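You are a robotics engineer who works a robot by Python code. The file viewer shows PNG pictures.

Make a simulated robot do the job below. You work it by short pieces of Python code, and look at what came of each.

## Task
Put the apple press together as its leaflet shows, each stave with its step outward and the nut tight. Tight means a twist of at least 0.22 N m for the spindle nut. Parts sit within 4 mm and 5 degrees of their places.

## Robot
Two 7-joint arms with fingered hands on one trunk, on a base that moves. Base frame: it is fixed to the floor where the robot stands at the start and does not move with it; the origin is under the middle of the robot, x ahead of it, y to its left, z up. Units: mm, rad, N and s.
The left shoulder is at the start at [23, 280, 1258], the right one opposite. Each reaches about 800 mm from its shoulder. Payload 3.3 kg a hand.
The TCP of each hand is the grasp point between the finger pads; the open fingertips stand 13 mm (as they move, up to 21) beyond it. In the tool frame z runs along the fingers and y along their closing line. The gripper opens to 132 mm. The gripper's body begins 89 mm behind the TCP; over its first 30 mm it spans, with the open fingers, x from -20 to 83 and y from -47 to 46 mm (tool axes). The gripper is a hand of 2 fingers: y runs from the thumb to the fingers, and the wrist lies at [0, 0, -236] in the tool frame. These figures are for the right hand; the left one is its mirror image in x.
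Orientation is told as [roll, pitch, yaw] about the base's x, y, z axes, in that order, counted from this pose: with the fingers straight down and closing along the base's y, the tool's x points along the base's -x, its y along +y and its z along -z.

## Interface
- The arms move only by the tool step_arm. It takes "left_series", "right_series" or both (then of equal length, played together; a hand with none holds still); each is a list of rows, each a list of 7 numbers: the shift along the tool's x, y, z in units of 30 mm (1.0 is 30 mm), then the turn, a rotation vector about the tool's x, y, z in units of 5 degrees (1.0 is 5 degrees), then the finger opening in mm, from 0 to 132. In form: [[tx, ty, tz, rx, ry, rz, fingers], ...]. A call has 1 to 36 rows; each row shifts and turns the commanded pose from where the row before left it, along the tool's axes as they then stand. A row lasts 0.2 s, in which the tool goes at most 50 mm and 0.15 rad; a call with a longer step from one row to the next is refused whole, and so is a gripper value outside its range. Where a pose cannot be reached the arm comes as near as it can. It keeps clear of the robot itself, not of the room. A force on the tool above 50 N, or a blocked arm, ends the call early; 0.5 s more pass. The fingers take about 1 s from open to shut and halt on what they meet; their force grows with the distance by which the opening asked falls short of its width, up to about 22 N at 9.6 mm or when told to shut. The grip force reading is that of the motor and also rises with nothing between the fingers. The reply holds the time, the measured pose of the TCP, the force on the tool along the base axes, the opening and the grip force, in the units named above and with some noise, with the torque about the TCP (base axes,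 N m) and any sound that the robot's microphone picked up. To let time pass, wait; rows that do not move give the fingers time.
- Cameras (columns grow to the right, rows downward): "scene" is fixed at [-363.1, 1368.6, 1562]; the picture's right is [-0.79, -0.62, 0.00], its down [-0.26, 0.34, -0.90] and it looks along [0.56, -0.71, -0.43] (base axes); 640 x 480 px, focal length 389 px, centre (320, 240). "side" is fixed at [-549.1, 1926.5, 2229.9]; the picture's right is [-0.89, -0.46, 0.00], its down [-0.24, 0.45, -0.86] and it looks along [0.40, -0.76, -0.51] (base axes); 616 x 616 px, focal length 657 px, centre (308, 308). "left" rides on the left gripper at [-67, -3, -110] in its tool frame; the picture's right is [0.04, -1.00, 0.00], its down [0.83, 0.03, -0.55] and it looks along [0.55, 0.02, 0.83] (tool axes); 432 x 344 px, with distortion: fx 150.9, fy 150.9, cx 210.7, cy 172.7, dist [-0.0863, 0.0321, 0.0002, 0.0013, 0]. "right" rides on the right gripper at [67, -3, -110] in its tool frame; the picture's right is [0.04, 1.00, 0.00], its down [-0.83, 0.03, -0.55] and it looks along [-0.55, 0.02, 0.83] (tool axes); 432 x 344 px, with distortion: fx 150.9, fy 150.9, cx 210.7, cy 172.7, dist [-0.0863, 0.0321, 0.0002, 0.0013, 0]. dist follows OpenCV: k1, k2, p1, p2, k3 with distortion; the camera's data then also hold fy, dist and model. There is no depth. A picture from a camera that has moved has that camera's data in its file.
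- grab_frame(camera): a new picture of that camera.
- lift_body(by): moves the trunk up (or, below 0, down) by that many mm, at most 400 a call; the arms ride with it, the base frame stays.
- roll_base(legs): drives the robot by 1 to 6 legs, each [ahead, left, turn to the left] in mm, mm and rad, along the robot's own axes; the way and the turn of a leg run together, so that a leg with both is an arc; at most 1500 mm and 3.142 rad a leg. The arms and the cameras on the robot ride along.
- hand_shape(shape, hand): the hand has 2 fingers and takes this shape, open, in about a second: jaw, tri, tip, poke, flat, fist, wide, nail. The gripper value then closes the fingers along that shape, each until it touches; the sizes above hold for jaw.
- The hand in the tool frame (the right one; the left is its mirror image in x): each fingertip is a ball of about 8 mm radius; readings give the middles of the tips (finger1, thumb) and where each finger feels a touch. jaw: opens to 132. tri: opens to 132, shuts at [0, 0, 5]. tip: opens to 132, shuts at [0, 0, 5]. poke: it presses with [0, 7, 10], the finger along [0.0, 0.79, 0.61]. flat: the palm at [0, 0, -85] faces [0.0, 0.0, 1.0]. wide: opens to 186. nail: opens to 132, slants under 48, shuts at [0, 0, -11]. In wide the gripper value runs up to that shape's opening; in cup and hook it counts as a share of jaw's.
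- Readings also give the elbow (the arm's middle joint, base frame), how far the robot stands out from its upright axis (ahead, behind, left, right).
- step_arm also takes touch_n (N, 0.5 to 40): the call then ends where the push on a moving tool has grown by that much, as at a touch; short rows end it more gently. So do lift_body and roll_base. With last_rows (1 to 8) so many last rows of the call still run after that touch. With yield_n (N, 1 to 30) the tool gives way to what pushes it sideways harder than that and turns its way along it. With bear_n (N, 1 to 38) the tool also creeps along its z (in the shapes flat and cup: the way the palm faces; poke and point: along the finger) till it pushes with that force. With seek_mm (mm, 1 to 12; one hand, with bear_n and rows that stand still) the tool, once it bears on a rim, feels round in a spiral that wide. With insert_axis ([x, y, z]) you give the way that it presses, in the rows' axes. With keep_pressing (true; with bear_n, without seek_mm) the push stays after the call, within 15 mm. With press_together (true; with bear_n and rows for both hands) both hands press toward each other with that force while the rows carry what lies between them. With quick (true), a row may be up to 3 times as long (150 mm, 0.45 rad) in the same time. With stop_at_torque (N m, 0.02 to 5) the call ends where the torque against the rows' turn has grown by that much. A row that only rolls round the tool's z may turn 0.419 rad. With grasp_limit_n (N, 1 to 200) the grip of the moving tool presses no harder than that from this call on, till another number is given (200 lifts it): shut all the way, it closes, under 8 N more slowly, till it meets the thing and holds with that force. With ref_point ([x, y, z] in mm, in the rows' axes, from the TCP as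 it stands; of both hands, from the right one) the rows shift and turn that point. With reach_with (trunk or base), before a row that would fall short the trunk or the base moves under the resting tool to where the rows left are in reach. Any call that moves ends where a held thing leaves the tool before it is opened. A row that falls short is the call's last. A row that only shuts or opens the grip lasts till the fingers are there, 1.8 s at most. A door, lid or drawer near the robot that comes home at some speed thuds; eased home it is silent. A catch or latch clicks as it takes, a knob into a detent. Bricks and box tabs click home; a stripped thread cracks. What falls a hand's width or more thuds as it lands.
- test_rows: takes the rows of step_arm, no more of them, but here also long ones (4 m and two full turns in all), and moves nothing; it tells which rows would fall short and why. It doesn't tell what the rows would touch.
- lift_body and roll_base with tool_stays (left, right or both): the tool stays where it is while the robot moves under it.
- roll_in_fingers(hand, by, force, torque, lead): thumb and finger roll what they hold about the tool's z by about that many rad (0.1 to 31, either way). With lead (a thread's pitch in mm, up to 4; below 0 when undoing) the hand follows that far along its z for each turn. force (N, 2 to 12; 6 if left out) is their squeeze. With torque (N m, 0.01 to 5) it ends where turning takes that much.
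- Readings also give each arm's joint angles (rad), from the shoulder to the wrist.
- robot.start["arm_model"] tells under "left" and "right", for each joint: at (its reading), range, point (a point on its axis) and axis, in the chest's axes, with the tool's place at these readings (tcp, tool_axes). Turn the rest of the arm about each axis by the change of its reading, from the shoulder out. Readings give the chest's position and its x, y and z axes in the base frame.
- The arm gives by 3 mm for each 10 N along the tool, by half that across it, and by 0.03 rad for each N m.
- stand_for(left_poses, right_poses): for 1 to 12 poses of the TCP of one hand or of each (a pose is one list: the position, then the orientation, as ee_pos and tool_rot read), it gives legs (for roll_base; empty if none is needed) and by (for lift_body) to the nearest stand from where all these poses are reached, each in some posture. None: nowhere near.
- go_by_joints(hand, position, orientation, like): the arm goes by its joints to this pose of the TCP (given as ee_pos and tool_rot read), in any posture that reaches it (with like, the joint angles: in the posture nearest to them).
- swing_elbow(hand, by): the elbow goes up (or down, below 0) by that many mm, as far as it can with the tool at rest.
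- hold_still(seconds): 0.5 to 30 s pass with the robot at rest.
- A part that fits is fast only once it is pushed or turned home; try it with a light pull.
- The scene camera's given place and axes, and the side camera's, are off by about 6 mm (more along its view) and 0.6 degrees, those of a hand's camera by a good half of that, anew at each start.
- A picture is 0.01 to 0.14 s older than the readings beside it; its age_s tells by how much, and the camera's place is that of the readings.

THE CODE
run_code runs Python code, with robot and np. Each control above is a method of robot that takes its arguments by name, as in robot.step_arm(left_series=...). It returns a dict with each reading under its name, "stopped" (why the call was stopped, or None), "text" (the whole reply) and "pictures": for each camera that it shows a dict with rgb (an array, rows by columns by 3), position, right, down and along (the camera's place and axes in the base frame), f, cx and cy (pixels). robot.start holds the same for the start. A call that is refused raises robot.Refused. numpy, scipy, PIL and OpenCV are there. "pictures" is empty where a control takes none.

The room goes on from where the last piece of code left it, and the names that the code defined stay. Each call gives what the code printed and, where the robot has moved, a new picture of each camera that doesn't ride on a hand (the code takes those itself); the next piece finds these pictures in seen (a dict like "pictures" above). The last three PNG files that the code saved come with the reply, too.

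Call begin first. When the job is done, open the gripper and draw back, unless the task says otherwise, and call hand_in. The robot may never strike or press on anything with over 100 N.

Request:
begin()

```text
The code runs in /workdir/runs/start0.
time_s: 0.0
left_ee_pos: [401.2, 414.3, 1257.5]
left_tool_rot: [-0.001, 0.002, -0.001]
left_contact_force: [0.2, 0.1, 0.7]
left_moment: [-0.01, 0.01, -0.02]
left_width: 131.7
left_gripper_force: 0.1
left_shape: jaw
left_fingertips: [[0.2, 74.2, 5.0], [0.4, -75.2, 4.9]]
left_joint angles: [2.628, 0.133, 2.45, 1.124, 1.377, 1.332, -0.867]
left_elbow: [188.8, 336.5, 1494.4]
right_ee_pos: [346.1, -5.9, 1127.6]
right_tool_rot: [0.0, 0.001, 0.001]
right_contact_force: [0.7, 0.3, 0.9]
right_moment: [0.01, -0.03, -0.04]
right_width: 131.8
right_gripper_force: 0.1
right_shape: jaw
right_fingertips: [[-0.7, 73.7, 4.6], [-0.4, -74.0, 4.6]]
right_joint angles: [2.372, -0.19, -1.941, 1.445, -1.127, 0.829, 1.677]
right_elbow: [225.7, -199.0, 1448.4]
trunk travel left (down, up): [-539.0, 222.0]
robot x, y, heading: [0.2, -1.6, -0.001]
stands out: [493.0, 280.0, 512.0, 339.0]
chest position: [7.5, 1.4, 1257.0]
chest axes: [[0.9999, 0.0, -0.0157], [0.0, 1.0, -0.0017], [0.0157, 0.0017, 0.9999]]
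at 0 s; pictures: scene, side
```

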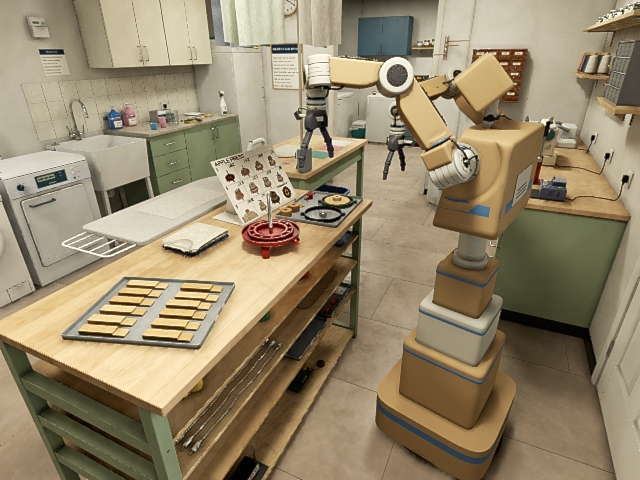

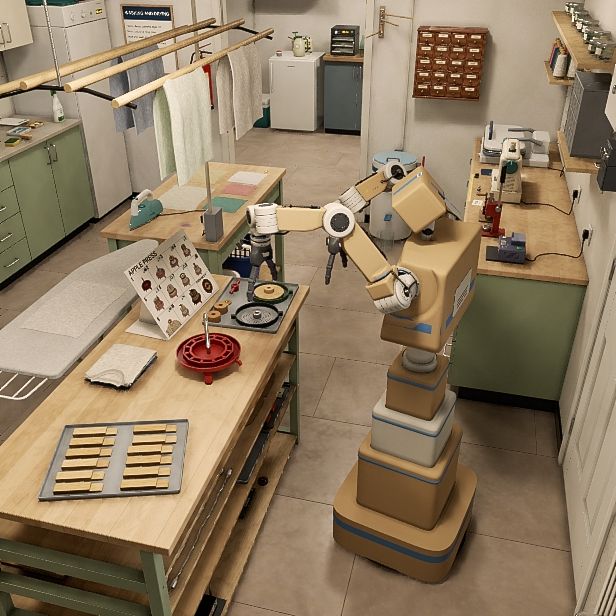

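```python
import numpy as np, cv2, json
from PIL import Image
print(robot.start.keys())
print(robot.start['arm_model'])
def save(name, img, s=1):
    im=Image.fromarray(img)
    if s!=1: im=im.resize((int(im.width*s),int(im.height*s)),Image.LANCZOS)
    im.save(name)
for c in ['left','right']:
    r=robot.grab_frame(camera=c)
    print(r.keys())
    p=r['pictures'][c]
    print({k:v for k,v in p.items() if k!='rgb'})
    save(c+'.png',p['rgb'],2)
s=robot.start['pictures']['side']['rgb']
save('side_crop.png',s[220:400,100:320],4)
```

```text
dict_keys(['stopped', 'text', 'time_s', 'left_ee_pos', 'left_tool_rot', 'left_contact_force', 'left_moment', 'left_width', 'left_gripper_force', 'left_shape', 'left_fingertips', 'left_joint angles', 'left_elbow', 'right_ee_pos', 'right_tool_rot', 'right_contact_force', 'right_moment', 'right_width', 'right_gripper_force', 'right_shape', 'right_fingertips', 'right_joint angles', 'right_elbow', 'trunk travel left (down, up)', 'robot x, y, heading', 'stands out', 'chest position', 'chest axes', 'pictures', 'arm_model'])
{'left': {'at': [2.62847, 0.13265, 2.45062, 1.12382, 1.37672, 1.33134, -0.86673], 'range': [[-1.15192, 2.96706], [-0.40143, 2.56563], [-2.56563, 2.56563], [0.03491, 2.51327], [-1.46608, 1.46608], [-2.00713, 2.00713], [-3.00197, 3.00197]], 'point': [[15.6, 212.1, 1.3], [15.6, 278.1, 1.4], [57.8, 289.6, 77.0], [174.3, 334.2, 240.7], [333.1, 453.9, 262.3], [385.8, 409.5, 246.3], [386.8, 409.6, 191.4]], 'axis': [[0.0, -1.0, -0.0017], [-0.8729, -0.0008, 0.4879], [-0.4836, -0.1309, -0.8655], [-0.6061, 0.7635, 0.2232], [-0.1631, 0.1553, -0.9743], [0.6469, 0.7624, 0.0132], [-0.0182, -0.0019, 0.9998]], 'slides': [False, False, False, False, False, False, False], 'tcp': [390.1, 409.9, 10.0], 'tool_axes': [[-0.9998, -0.0003, -0.0182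], [-0.0004, 1.0, 0.0019], [0.0182, 0.0019, -0.9998]]}, 'right': {'at': [2.3719, -0.19024, -1.94063, 1.44461, -1.12801, 0.82903, 1.67744], 'range': [[-1.15192, 2.96706], [-0.40143, 2.56563], [-2.56563, 2.56563], [0.03491, 2.51327], [-1.46608, 1.46608], [-2.00713, 2.00713], [-3.00197, 3.00197]], 'point': [[15.6, -216.2, 0.6], [15.6, -282.3, 0.5], [75.1, -265.9, 62.3], [217.8, -201.6, 195.9], [280.5, -15.0, 160.9], [333.3, -9.3, 114.0], [334.3, -9.2, 59.0]], 'axis': [[0.0, -1.0, -0.0017], [0.7205, 0.0012, -0.6934], [0.6809, 0.1879, 0.7078], [-0.7192, 0.354, 0.5979], [0.6581, 0.0712, 0.7495], [-0.1069, 0.9943, -0.0006], [0.0182, 0.0014, -0.9998]], 'slides': [False, False, False, False, False, False, False], 'tcp': [337.6, -9.0, -122.3], 'tool_axes': [[-0.9998, -0.0005, -0.0182], [-0.0005, 1.0, 0.0014], [0.0182, 0.0014, -0.9998]]}}
dict_keys(['stopped', 'text', 'taken', 'pictures'])
{'position': array([ 468.5,  412.7, 1368.3]), 'right': array([-0.0425, -0.9991,  0.003 ]), 'down': array([-0.8324,  0.0371,  0.5529]), 'along': array([-0.5525,  0.021 , -0.8332]), 'f': 150.9, 'cx': 210.7, 'cy': 172.7, 'fy': 150.9, 'dist': array([-0.0863,  0.0321,  0.0002,  0.0013,  0.    ]), 'model': 'radial', 'age_s': 0.038}
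dict_keys(['stopped', 'text', 'taken', 'pictures'])
{'position': array([ 279.2,   -7.5, 1237.5]), 'right': array([-0.0409,  0.9991, -0.0024]), 'down': array([0.8325, 0.0354, 0.553 ]), 'along': array([ 0.5526,  0.0206, -0.8332]), 'f': 150.9, 'cx': 210.7, 'cy': 172.7, 'fy': 150.9, 'dist': array([-0.0863,  0.0321,  0.0002,  0.0013,  0.    ]), 'model': 'radial', 'age_s': 0.057}
at 0 s; pictures: left.png, right.png, side_crop.png
```

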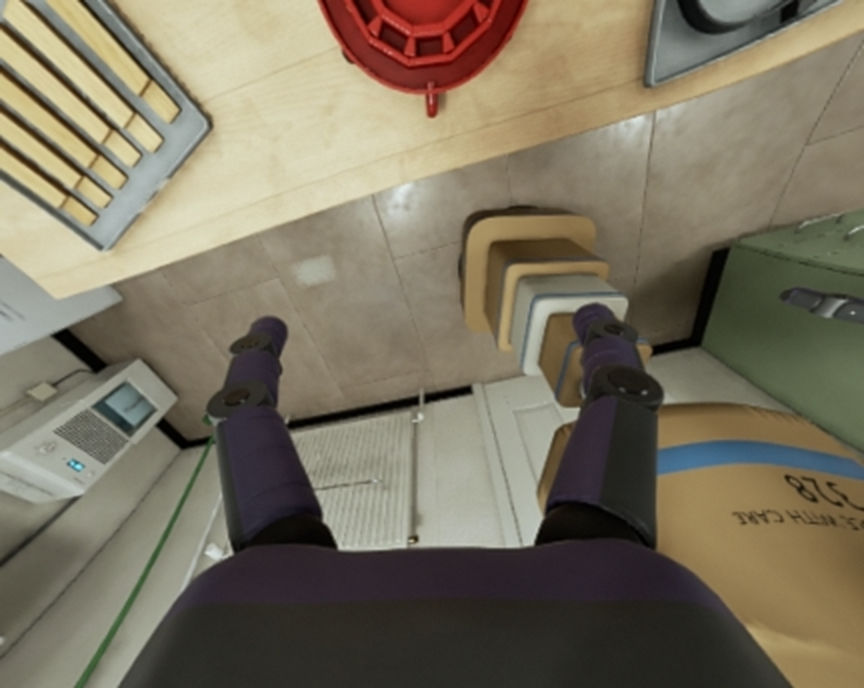

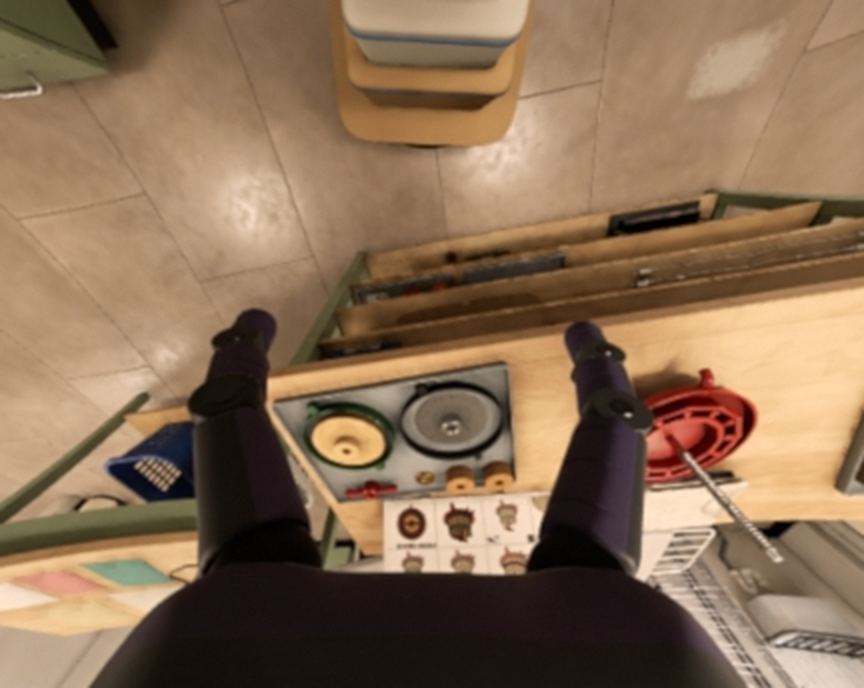

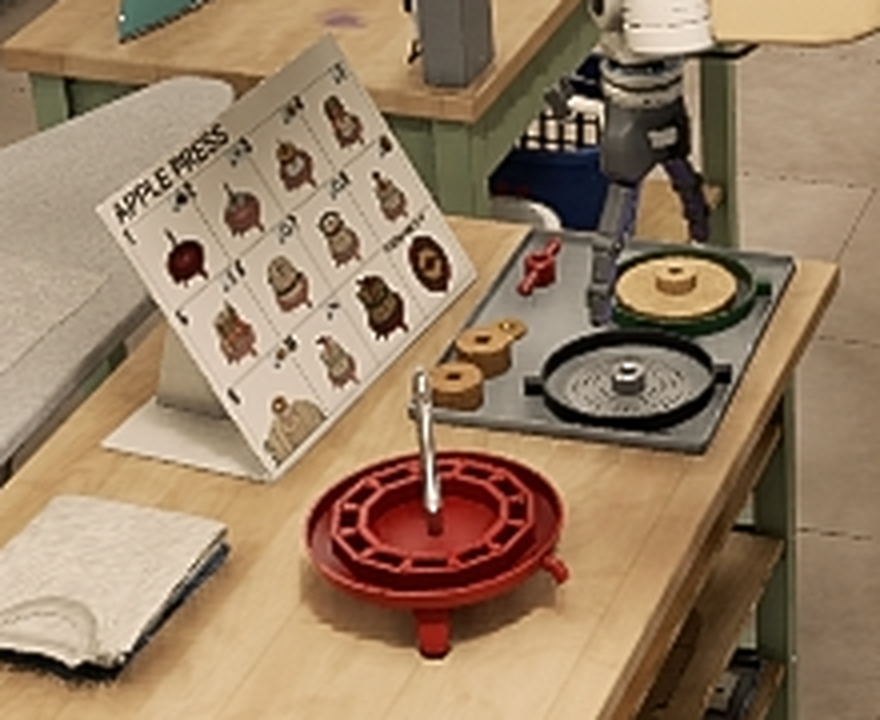

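```python
src = r'''
import numpy as np, cv2, json
from PIL import Image, ImageDraw
from scipy.spatial.transform import Rotation as Rot
np.set_printoptions(precision=2, suppress=True, linewidth=160)
R0=np.diag([-1.,1,-1])
def rpy2R(rpy): return Rot.from_euler('xyz',rpy).as_matrix()@R0
def R2rpy(R): return Rot.from_matrix(R@R0.T).as_euler('xyz')
def save(name, img, s=1):
    im=Image.fromarray(np.ascontiguousarray(img))
    if s!=1: im=im.resize((int(im.width*s),int(im.height*s)),Image.BICUBIC)
    im.save(name)
def camK(p):
    return np.array([[p['f'],0,p['cx']],[0,p.get('fy',p['f']),p['cy']],[0,0,1.]]), np.array(p.get('dist',np.zeros(5)),float)
def camR(p):
    M=np.array([p['right'],p['down'],p['along']],float)
    U,_,V=np.linalg.svd(M); return U@V
def ray(p,uv):
    K,d=camK(p)
    n=cv2.undistortPointsIter(np.array([[uv]],float),K,d,None,None,(cv2.TERM_CRITERIA_COUNT|cv2.TERM_CRITERIA_EPS,50,1e-9))[0,0]
    v=camR(p).T@np.array([n[0],n[1],1.]); return np.array(p['position'],float), v/np.linalg.norm(v)
def onz(p,uv,z):
    o,v=ray(p,uv); return o+v*(z-o[2])/v[2]
def proj(p,X):
    X=np.atleast_2d(np.array(X,float)); K,d=camK(p)
    Xc=(X-np.array(p['position']))@camR(p).T
    uv,_=cv2.projectPoints(Xc,np.zeros(3),np.zeros(3),K,d); return uv[:,0]
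def tri(obs):
    A=np.zeros((3,3));b=np.zeros(3);rs=[]
    for p,uv in obs:
        o,v=ray(p,uv);M=np.eye(3)-np.outer(v,v);A+=M;b+=M@o;rs.append((o,M))
    X=np.linalg.solve(A,b); return X,[float(np.linalg.norm(M@(X-o))) for o,M in rs]
'''
open('lib1.py','w').write(src); exec(src)
S=robot.start['pictures']; sc=S['scene']; sd=S['side']
print({k:v for k,v in sc.items() if k!='rgb'})
for n,a,b in [('spindle top',(268,192),(205,313)),('base centre',(270,233),(208,352)),('table corner near',(163,406),(166,545)),('table far corner',(372,201),(309,285)),('leaflet TL',(212,162),(124,272)),('leaflet TR',(271,144),(183,229)),('leaflet BL',(243,225),(168,338)),('leaflet BR',(296,196),(219,289)),('tray corner',(199,347),(180,492)),('tray c2',(62,336),(39,498)),('tray c3',(234,283),(188,420))]:
    print(n,tri([(sc,a),(sd,b)]))
save('a.png',sc['rgb'][130:280,190:380],5)
```

```text
{'position': array([-363.1, 1368.6, 1562. ]), 'right': array([-0.79, -0.62,  0.  ]), 'down': array([-0.26,  0.34, -0.9 ]), 'along': array([ 0.56, -0.71, -0.43]), 'f': 389.3, 'cx': 320.0, 'cy': 240.0, 'age_s': 0.026}
spindle top (array([ 606.18,  441.11, 1115.4 ]), [7.9119643967972815, 7.911964396797236])
base centre (array([623.77, 424.58, 943.9 ]), [6.628308321649324, 6.628308321649133])
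table corner near (array([ 298.8 , 1091.61,  852.65]), [0.49568137059163403, 0.4956813705913476])
table far corner (array([ 565.22, -223.8 ,  905.2 ]), [8.83758881374547, 8.837588813745395])
leaflet TL (array([ 990.72,  385.07, 1150.85]), [10.939094359702809, 10.939094359702768])
leaflet TR (array([1009.13,   14.18, 1165.33]), [9.305051138933017, 9.305051138933296])
leaflet BL (array([854.42, 359.56, 893.72]), [6.690931994235949, 6.690931994236242])
leaflet BR (array([855.06,  15.05, 931.86]), [9.431301365440007, 9.431301365439792])
tray corner (array([356.04, 950.07, 888.43]), [4.904028625566661, 4.904028625566757])
tray c2 (array([ 680.11, 1144.63,  886.94]), [3.711563279220117, 3.7115632792200364])
tray c3 (array([502.77, 710.01, 904.56]), [6.693718658423267, 6.693718658422938])
at 0 s; pictures: a.png
```

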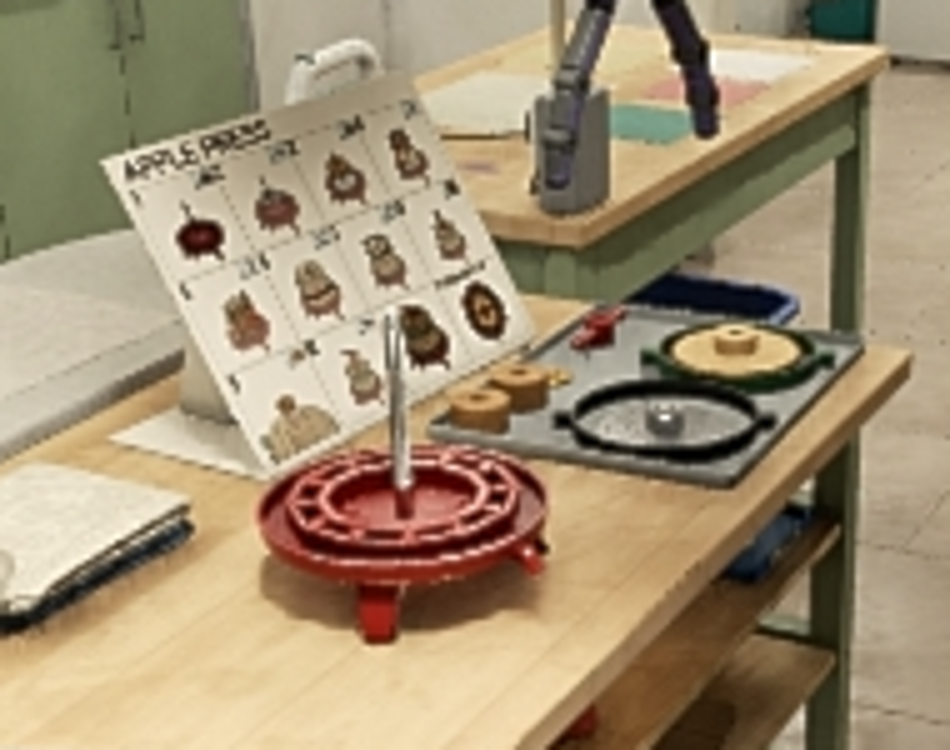

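```python
src = r'''
ST={'r':robot.start}
GR={'left':132.,'right':132.}
def upd(r):
    if 'left_ee_pos' in r: ST['r']=r
    return r
def pose(h):
    r=ST['r']; return np.array(r[h+'_ee_pos'],float), rpy2R(r[h+'_tool_rot'])
def info(h=None):
    r=ST['r']
    for hh in ([h] if h else ['left','right']):
        print(hh,'pos',r[hh+'_ee_pos'],'rot',r[hh+'_tool_rot'],'F',r[hh+'_contact_force'],'M',r[hh+'_moment'],'w',r[hh+'_width'],'gf',r[hh+'_gripper_force'],'q',r[hh+'_joint angles'])
    print('t',r['time_s'],'base',r['robot x, y, heading'],'chest',r['chest position'],'stopped',r['stopped'])
def mkrows(p0,Ra,p1,Rb,g,step=40.,astep=0.13,n=None):
    p0=np.array(p0,float);p1=np.array(p1,float)
    rv=Rot.from_matrix(Ra.T@Rb).as_rotvec()
    if n is None: n=max(1,int(np.ceil(np.linalg.norm(p1-p0)/step)),int(np.ceil(np.linalg.norm(rv)/astep)))
    rows=[];R=Ra.copy();dR=Rot.from_rotvec(rv/n).as_matrix()
    for i in range(n):
        d=R.T@((p1-p0)/n)
        rows.append([float(x) for x in list(d/30.)+list(rv/n/np.radians(5))+[g]])
        R=R@dR
    return rows
def step(h,rows,**kw):
    r=None
    for i in range(0,len(rows),36):
        r=upd(robot.step_arm(**{h+'_series':rows[i:i+36]},**kw))
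        GR[h]=rows[min(i+35,len(rows)-1)][6]
        if r['stopped']: print('STOPPED:',r['stopped']); break
    return r
def test(h,p,R=None,g=None):
    p0,Ra=pose(h)
    if R is None: R=Ra
    rows=mkrows(p0,Ra,p,R,GR[h] if g is None else g)
    if len(rows)>36: rows=mkrows(p0,Ra,p,R,GR[h] if g is None else g,n=36)
    return robot.test_rows(**{h+'_series':rows})['text']
def move(h,p=None,R=None,g=None,step_mm=40.,astep=0.13,fix=0,**kw):
    p0,Ra=pose(h)
    if R is None: R=Ra
    if p is None: p=p0
    if g is None: g=GR[h]
    r=step(h,mkrows(p0,Ra,p,R,g,step_mm,astep),**kw)
    for i in range(fix):
        if r['stopped']: break
        p0,Ra=pose(h)
        if np.linalg.norm(p0-p)<0.5 and Rot.from_matrix(Ra.T@R).magnitude()<0.005: break
        r=step(h,mkrows(p0,Ra,p,R,g,step_mm,astep),**kw)
    p0,Ra=pose(h); e=np.linalg.norm(p0-p); ea=Rot.from_matrix(Ra.T@R).magnitude()
    if (e>3 or ea>0.03) and not r['stopped']: print('SHORT',p0-np.array(p),ea, r['text'][:300])
    return r
PICS={}
def grab(c,name=None,s=2,rot=False):
    p=robot.grab_frame(camera=c)['pictures'][c]
    if name:
        PICS[name]=p
        save(name+'.png',p['rgb'][::-1,::-1] if rot else p['rgb'],s)
    return p
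def Rxz(z,x):
    z=np.array(z,float);z/=np.linalg.norm(z);x=np.array(x,float);x=x-z*(x@z);x/=np.linalg.norm(x)
    return np.array([x,np.cross(z,x),z]).T
'''
open('lib2.py','w').write(src); exec(src)
L=grab('left');Rr=grab('right')
for z in (870,885,900):
    print(z,[onz(L,np.array(uv)/2,z)[:2] for uv in [(57,297),(400,185),(650,112),(860,40)]],[onz(Rr,np.array(uv)/2,z)[:2] for uv in [(135,412),(560,340),(860,282)]])
print('base',[onz(Rr,np.array(uv)/2,200)[:2] for uv in [(350,135),(430,146),(505,138)]])
print('spout',tri([(L,(216,55)),(Rr,(353,186))]),tri([(L,(216,55)),(Rr,(353,186)),(sd,(240,364))]))
print('tray corner',tri([(L,(324,43)),(Rr,(254,182))]))
print('spindle top',tri([(Rr,(390,279)),(sd,(205,313)),(sc,(268,192))]))
print(robot.stand_for(left_poses=[[615,430,1050,0,0,0.2]]))
```

```text
870 [array([ 278.07, 1106.79]), array([426.2, 445.1]), array([505.67,  98.58]), array([ 543.62, -103.8 ])] [array([ 692.49, -520.67]), array([504.79, 204.03]), array([398.92, 569.65])]
885 [array([ 283.8, 1085.9]), array([427.47, 444.13]), array([504.55, 108.04]), array([541.35, -88.25])] [array([ 675.62, -499.72]), array([495.59, 195.4 ]), array([394.03, 546.09])]
900 [array([ 289.53, 1065.  ]), array([428.75, 443.15]), array([503.43, 117.49]), array([539.09, -72.7 ])] [array([ 658.75, -478.78]), array([486.38, 186.76]), array([389.15, 522.54])]
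base [array([ 243.63, -219.55]), array([263.97,  14.11]), array([232.9 , 230.98])]
spout (array([512.47, 396.73, 925.65]), [1.0221004867287473, 1.022100486728838]) (array([514.48, 401.6 , 916.  ]), [5.159874174602768, 5.520639849926182, 5.411597951006322])
tray corner (array([530.77, 126.18, 895.53]), [1.6685007877053535, 1.6685007877055384])
spindle top (array([ 636.95,  407.76, 1096.11]), [3.097303586929819, 11.127350820609523, 9.011962189833774])
{'stopped': None, 'text': 'legs: [[150.0, 75.0, 0.0]]\nby: 0.0', 'legs': [[150.0, 75.0, 0.0]], 'by': 0.0, 'pictures': {}}
at 0 s; pictures: scene, side
```

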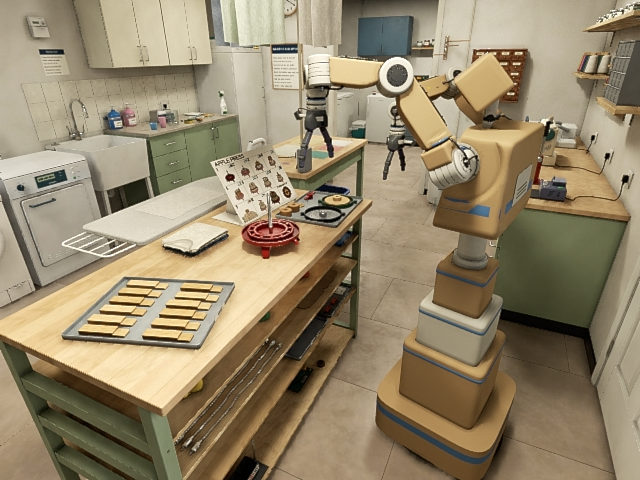

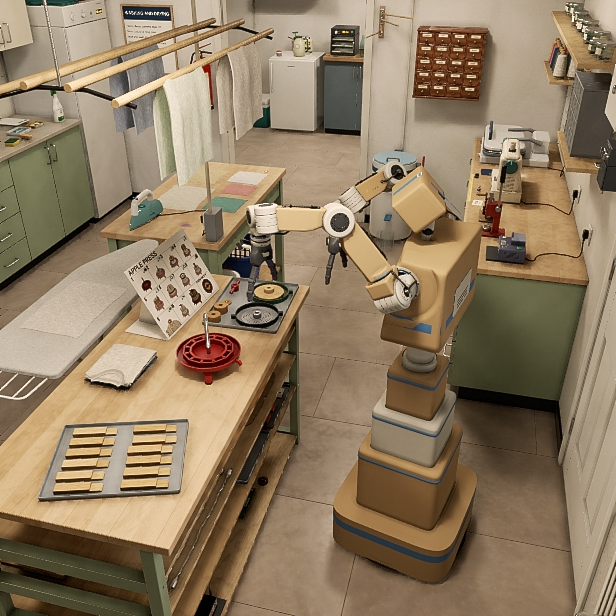

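```python
TH=0.2156
U=np.array([np.cos(TH),np.sin(TH),0]);V=np.array([-np.sin(TH),np.cos(TH),0]);Z=np.array([0,0,1.])
def W(u,v,z): return U*u+V*v+Z*z
def T(p): p=np.array(p); return np.array([p@U,p@V,p[2]])
def drive(u,v,th=None,**kw):
    th=TH if th is None else th
    x,y,h=ST['r']['robot x, y, heading']
    d=W(u,v,0)[:2]-np.array([x,y]); dt=th-h
    c,s=np.cos(h),np.sin(h); dl=np.array([c*d[0]+s*d[1],-s*d[0]+c*d[1]])
    if abs(dt)>1e-3:
        # arc: body-frame displacement = A @ leg
        A=np.array([[np.sin(dt),-(1-np.cos(dt))],[1-np.cos(dt),np.sin(dt)]])/dt
        dl=np.linalg.solve(A,dl)
    r=upd(robot.roll_base(legs=[[float(dl[0]),float(dl[1]),float(dt)]],**kw))
    x,y,h=r['robot x, y, heading']; print('base uv',T([x,y,0])[:2],h,r['stopped'])
    return r
move('right',[346,-100,1200])
drive(60,0)
drive(160,0)
info()
grab('left','l1');grab('right','r1',rot=True)
```

```text
base uv [62.84  4.15] 0.224 None
base uv [161.65  -1.83] 0.216 None
left pos [459.1, 523.2, 1257.2] rot [-0.003, 0.004, 0.214] F [0.1, 0.2, -0.4] M [-0.03, -0.04, 0.01] w 131.7 gf 0.1 q [2.627, 0.14, 2.459, 1.119, 1.374, 1.339, -0.866]
right pos [512.0, 8.4, 1199.5] rot [-0.002, 0.004, 0.214] F [0.6, -0.2, -0.4] M [-0.01, -0.02, 0.0] w 131.8 gf 0.1 q [2.552, 0.075, -1.972, 1.599, -1.244, 0.956, 1.48]
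t 5.3 base [158.3, 32.8, 0.216] chest [161.7, 35.2, 1256.8] stopped None
at 5 s; pictures: scene, side, l1.png, r1.png
```

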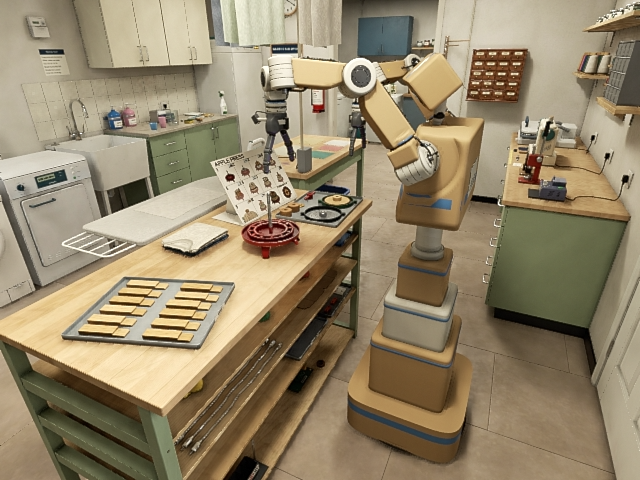

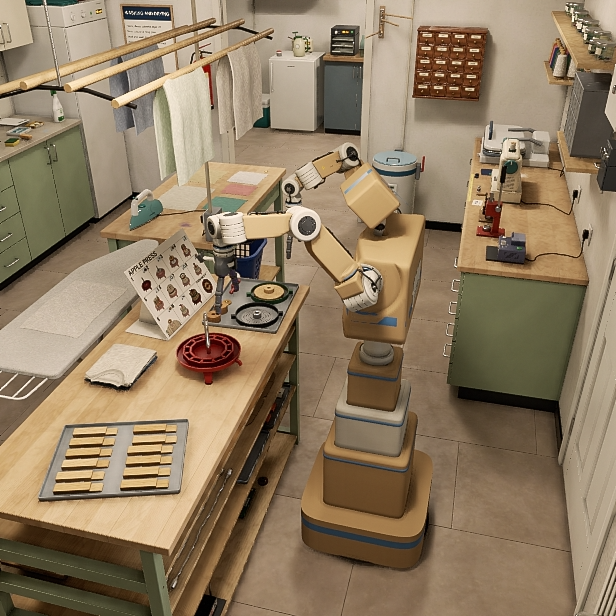

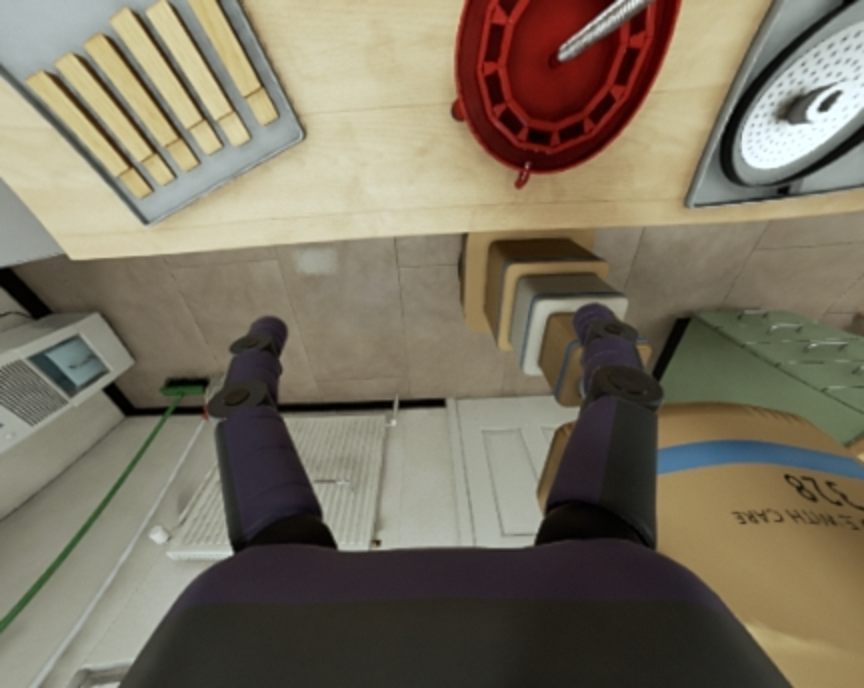

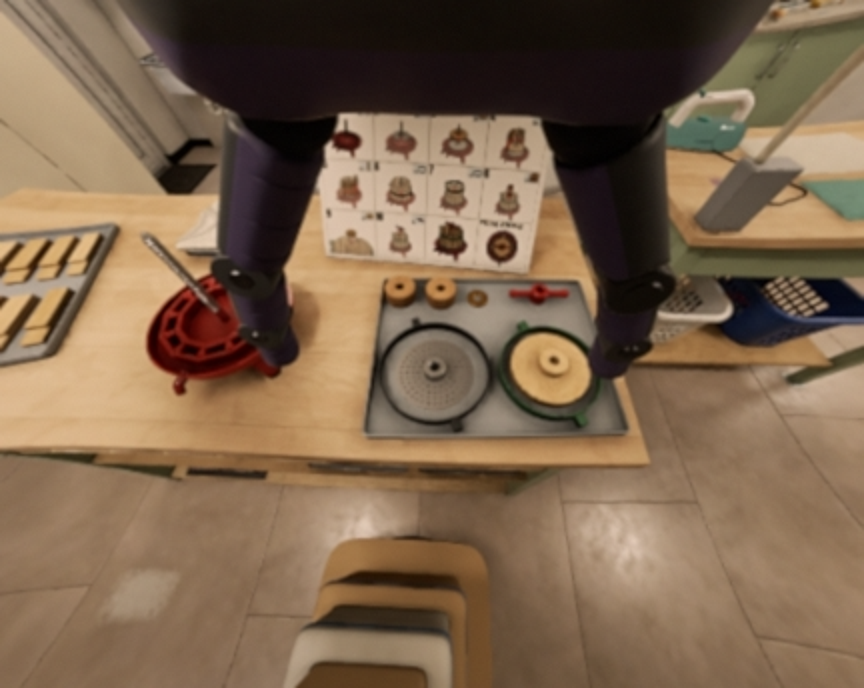

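```python
r1=PICS['r1']
def unrot(uv,s=2): return np.array([431.5-uv[0]/s+0.0,343.5-uv[1]/s])
def uns(uv,s=2): return np.array([uv[0]/s-0.5,uv[1]/s-0.5])
for n,a,b,c in [('BL',(326,256),(243,225),(168,338)),('BR',(529,272),(296,196),(219,289))]:
    X,e=tri([(r1,unrot(a)),(sc,b),(sd,c)]);print(n,T(X),e)
    print(T(onz(r1,unrot(a),885)))
print(T(tri([(r1,unrot((529,272))),(Rr,uns((385,497)))])[0]))
for n,a in [('tray NL',(364,436)),('tray NR',(629,434)),('tray FL',(383,278)),('tray FR',(585,280)),('table corner',(649,464))]: print(n,T(onz(r1,unrot(a),890)))
print(T(tri([(r1,unrot((146,237))),(Rr,(390,279))])[0]),tri([(r1,unrot((146,237))),(Rr,(390,279)),(sd,(205,313)),(sc,(268,192))]))
```

```text
BL [917.47 159.27 887.71] [0.6917270279902785, 6.85658398204447, 6.795832759757658]
[919.61 160.35 885.  ]
BR [ 882.14 -255.77  889.72] [3.1513146373326255, 12.611382373600282, 15.061818965811776]
[ 888.62 -260.9   885.  ]
[ 914.79 -269.96  860.52]
tray NL [548.9    9.85 890.  ]
tray NR [ 563.57 -366.35  890.  ]
tray FL [853.55  27.74 890.  ]
tray FR [ 867.67 -369.13  890.  ]
table corner [ 522.53 -383.    890.  ]
[ 706.43  255.17 1098.07] (array([ 638.03,  406.5 , 1095.06]), [2.1485827404757516, 2.9738675533526098, 11.058640508839463, 9.358153270448394])
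at 5 s; pictures: none, as the robot has not moved
```

```python
src=r'''
AM=robot.start['arm_model']
from scipy.optimize import least_squares
def fk(h,q):
    m=AM[h];Rm=np.eye(3);t=np.zeros(3);pts=[]
    for a,p,ax,qq in zip(m['at'],m['point'],m['axis'],q):
        p=np.array(p);ax=np.array(ax)/np.linalg.norm(ax)
        pts.append(Rm@p+t)
        Ri=Rot.from_rotvec(ax*(qq-a)).as_matrix()
        t=t+Rm@(p-Ri@p);Rm=Rm@Ri
    return Rm@np.array(m['tcp'])+t, Rm@np.array(m['tool_axes']).T, pts
def chest():
    r=ST['r'];return np.array(r['chest position']),np.array(r['chest axes']).T
def ik(h,p,R,q0=None,ch=None,margin=0.03):
    c,Rc=chest() if ch is None else ch
    pl=Rc.T@(np.array(p)-c);Rl=Rc.T@R
    lo=np.array(AM[h]['range'])[:,0]+margin;hi=np.array(AM[h]['range'])[:,1]-margin
    q0=np.clip(np.array(ST['r'][h+'_joint angles'] if q0 is None else q0),lo+1e-4,hi-1e-4)
    def f(q):
        a,B,_=fk(h,q);return np.r_[a-pl,300*Rot.from_matrix(B@Rl.T).as_rotvec(),1.0*(q-q0)]
    s=least_squares(f,q0,bounds=(lo,hi),max_nfev=60)
    return s.x,float(np.linalg.norm(s.fun[:6]))
def RT(z,x): return Rxz(W(*z),W(*x))
def Rdown(yaw=0,pitch=0):
    # fingers down, yaw relative to table, then lean fingers toward tool -x by pitch
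    return Rot.from_euler('z',TH+yaw).as_matrix()@Rot.from_euler('y',-pitch).as_matrix()@R0
'''
open('lib3.py','w').write(src); exec(src)
for h in ['left','right']:
    c,Rc=chest();a,B,pts=fk(h,ST['r'][h+'_joint angles']);print(c+Rc@a,pose(h)[0])
    print([round(np.linalg.norm(pts[i+1]-pts[i])) for i in range(6)])
    best=0
    for q4 in np.linspace(0.04,1.2,8):
        q=list(AM[h]['at']);q[3]=q4;q[4]=0;a,B,pts=fk(h,q);print(round(q4,2),round(np.linalg.norm(pts[5]-pts[1])),end='; ')
    print()
print(T(Rdown(0,0.5)[:,2]))
for u in (780,820,860,890):
    print(u,ik('right',W(u,-45,1075),Rdown(0,0.55)),test('right',W(u,-45,1075),Rdown(0,0.55)))
```

```text
[ 455.51  519.56 1259.39] [ 459.1  523.2 1257.2]
[66, 87, 206, 200, 71, 55]
0.04 561; 0.21 563; 0.37 561; 0.54 555; 0.7 545; 0.87 532; 1.03 515; 1.2 494; 
[ 508.42    5.36 1200.79] [ 512.     8.4 1199.5]
[66, 87, 206, 200, 71, 55]
0.04 561; 0.21 563; 0.37 561; 0.54 555; 0.7 545; 0.87 532; 1.03 515; 1.2 494; 
[ 0.48 -0.   -0.88]
780 (array([ 1.95, -0.37, -2.45,  0.65, -0.86,  0.49,  1.29]), 3.234120559485885) right hand would fall short: row 7, 8 (row 7: the arm would meet the robot's body; short by 7.0 mm and 0.017 rad; another posture of the arm reaches the last pose; with reach_with the robot looks for a place from which the rows are in reach)
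right fingertips at the last pose, as now bent (base frame): [[758.0, 196.0, 1072.0], [790.0, 52.0, 1072.0]]
820 (array([ 1.88, -0.37, -2.54,  0.51, -0.78,  0.54,  1.25]), 24.757339260403686) right hand would fall short: row 6, 7, 8, 9 (row 6: the arm would meet the robot's body; short by 5.0 mm and 0.0 rad; no clear posture reaches the last pose from here; it does with the base 100.0 mm ahead and 0.0 to the left; it does with the tool turned by [0.192, -0.14, 0.105] rad about the base axes; with reach_with the robot looks for a place from which the rows are in reach)
right fingertips at the last pose, as now bent (base frame): [[797.0, 205.0, 1072.0], [829.0, 60.0, 1072.0]]
860 (array([ 1.8 , -0.37, -2.54,  0.36, -0.76,  0.53,  1.17]), 50.57815896943141) right hand would fall short: row 6, 7, 8, 9, 10 (row 6: the arm would meet the robot's body; short by 34.0 mm and 0.052 rad; no clear posture reaches the last pose from here; it does with the base 100.0 mm ahead and 0.0 to the left; with reach_with the robot looks for a place from which the rows are in reach)
right fingertips at the last pose, as now bent (base frame): [[836.0, 213.0, 1072.0], [868.0, 69.0, 1072.0]]
890 (array([ 1.76, -0.36, -2.54,  0.31, -0.72,  0.52,  1.15]), 71.77808280814226) right hand would fall short: row 5, 6, 7, 8, 9, 10, 11 (row 5: the arm would meet the robot's body; short by 3.0 mm and 0.0 rad; no clear posture reaches the last pose from here; it does with the base 200.0 mm ahead and 0.0 to the left; with reach_with the robot looks for a place from which the rows are in reach)
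right fingertips at the last pose, as now bent (base frame): [[865.0, 220.0, 1072.0], [897.0, 75.0, 1072.0]]
at 5 s; pictures: scene, side
```

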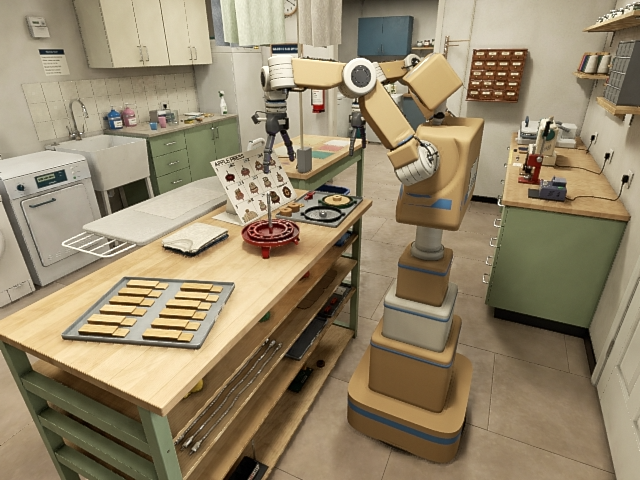

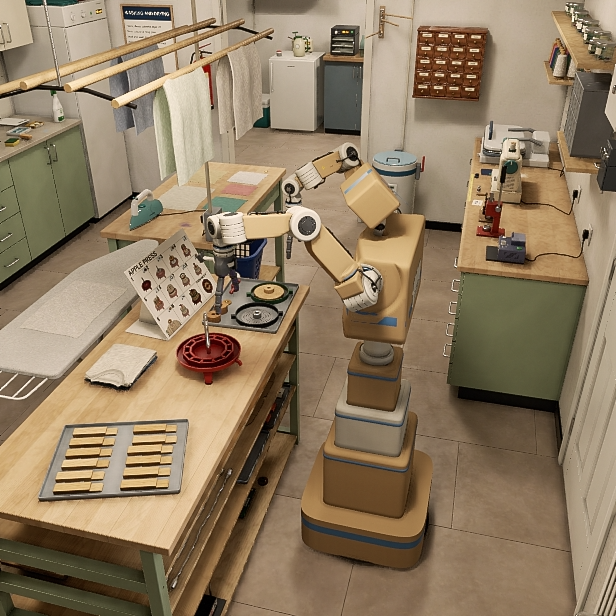

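```python
print('leg foot',T(onz(r1,unrot((508,493)),0)), T(onz(Rr,uns((362,253)),0)), T(onz(Rr,uns((712,193)),0)))
print('leg foot fixed',T(onz(sd,(298,443),0)),T(onz(sc,(357,336),0)))
print('shelf corner',tri([(r1,unrot((505,491))),(Rr,uns((368,258)))]))
for z in (100,150,200,250): print(z,'shelf',T(onz(r1,unrot((430,489)),z)),T(onz(Rr,uns((540,226)),z)),'base front',T(onz(r1,unrot((408,538)),z)),onz(Rr,uns((430,146)),z))
drive(175,230)
info()
print(test('right',W(860,-50,1075),Rdown(0,0.6)))
p=grab('right','r2',rot=True);grab('left','l2')
```

```text
leg foot [ 585.23 -363.84    0.  ] [ 580.95 -378.05    0.  ] [ 575.26 1000.73    0.  ]
leg foot fixed [ 570.89 -347.56    0.  ] [ 559.06 -403.7     0.  ]
shelf corner (array([ 639.1 , -203.58,   94.01]), [1.3379180740663426, 1.3379180740663945])
100 shelf [578.12 -56.5  100.  ] [569.43 311.96 100.  ] base front [417.13   9.64 100.  ] [259.83  12.83 100.  ]
150 shelf [572.22 -58.38 150.  ] [556.32 295.3  150.  ] base front [417.89   5.03 150.  ] [260.69  11.93 150.  ]
200 shelf [566.32 -60.25 200.  ] [543.21 278.64 200.  ] base front [418.64   0.42 200.  ] [261.54  11.04 200.  ]
250 shelf [560.42 -62.12 250.  ] [530.1  261.98 250.  ] base front [419.4   -4.19 250.  ] [262.39  10.15 250.  ]
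base uv [172.   233.82] 0.208 None
left pos [424.6, 754.8, 1256.2] rot [-0.002, 0.003, 0.213] F [-1.5, 0.2, -0.2] M [-0.03, -0.01, 0.01] w 131.7 gf 0.1 q [2.627, 0.14, 2.457, 1.121, 1.374, 1.339, -0.866]
right pos [474.6, 240.2, 1201.4] rot [-0.006, 0.001, 0.213] F [-0.8, 0.2, -0.3] M [-0.01, -0.02, 0.02] w 131.8 gf 0.2 q [2.553, 0.073, -1.97, 1.599, -1.246, 0.956, 1.482]
t 7.4 base [118.0, 265.2, 0.208] chest [125.1, 269.3, 1256.4] stopped None
every row is in reach
right fingertips at the last pose, as now bent (base frame): [[838.0, 207.0, 1069.0], [869.0, 62.0, 1069.0]]
at 7 s; pictures: scene, side, r2.png, l2.png
```

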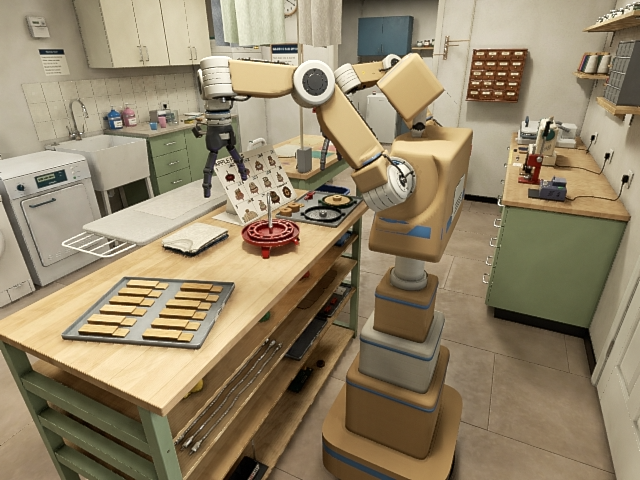

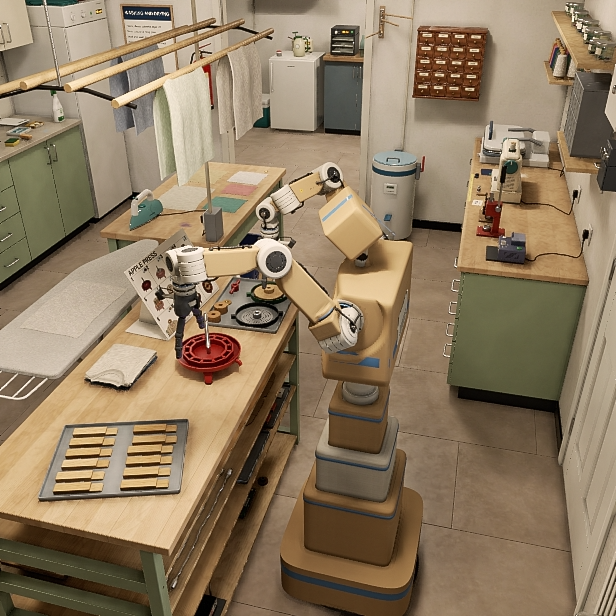

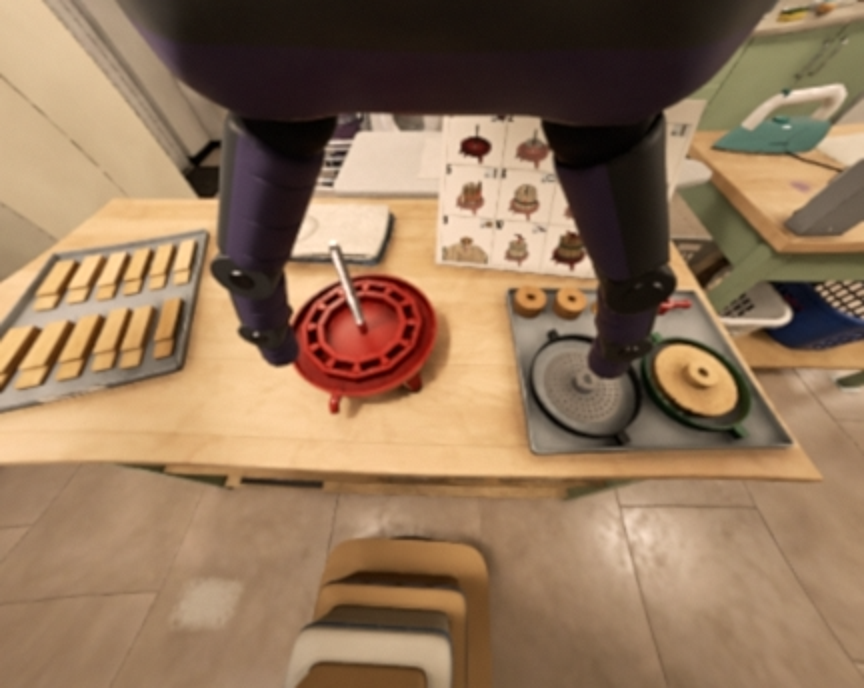

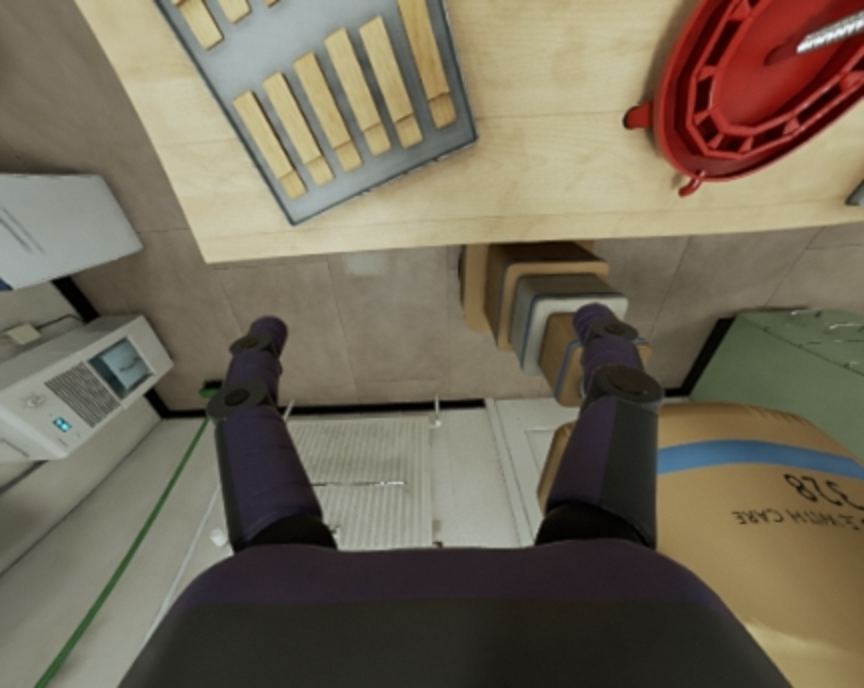

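```python
drive(235,230)
move('right',W(700,-50,1200),Rdown(0,0.4))
move('right',W(850,-50,1110),Rdown(0,0.65))
info('right')
p=grab('right','leaf1',s=3,rot=True)
```

```text
base uv [236.35 228.02] 0.221 None
SHORT [3.01 0.49 1.2 ] 0.002404648010633724 time_s: 11.2
left_ee_pos: [484.6, 764.1, 1258.5]
left_tool_rot: [-0.003, 0.002, 0.218]
left_contact_force: [0.2, -0.4, -0.1]
left_moment: [0.0, 0.02, -0.03]
left_width: 131.7
left_gripper_force: 0.0
left_shape: jaw
left_fingertips: [[0.2, 74.2, 5.0], [0.4, -75.2, 4.9]]
left_joint angles: [2.628, 0.1
SHORT [-2.72  1.8  -0.2 ] 0.005747813141157577 time_s: 12.7
left_ee_pos: [484.9, 764.1, 1258.7]
left_tool_rot: [-0.003, 0.002, 0.218]
left_contact_force: [0.1, -0.6, 0.1]
left_moment: [0.01, -0.01, 0.0]
left_width: 131.7
left_gripper_force: 0.0
left_shape: jaw
left_fingertips: [[0.2, 74.2, 5.0], [0.4, -75.2, 4.9]]
left_joint angles: [2.63, 0.134
right pos [838.3, 134.8, 1109.8] rot [-0.002, -0.646, 0.213] F [-0.9, -0.2, 0.9] M [0.01, 0.01, 0.0] w 131.8 gf 0.0 q [2.143, 0.475, -2.185, 1.44, -0.915, -0.003, 0.995]
t 12.7 base [181.9, 273.2, 0.221] chest [189.0, 276.6, 1258.8] stopped None
at 13 s; pictures: scene, side, leaf1.png
```

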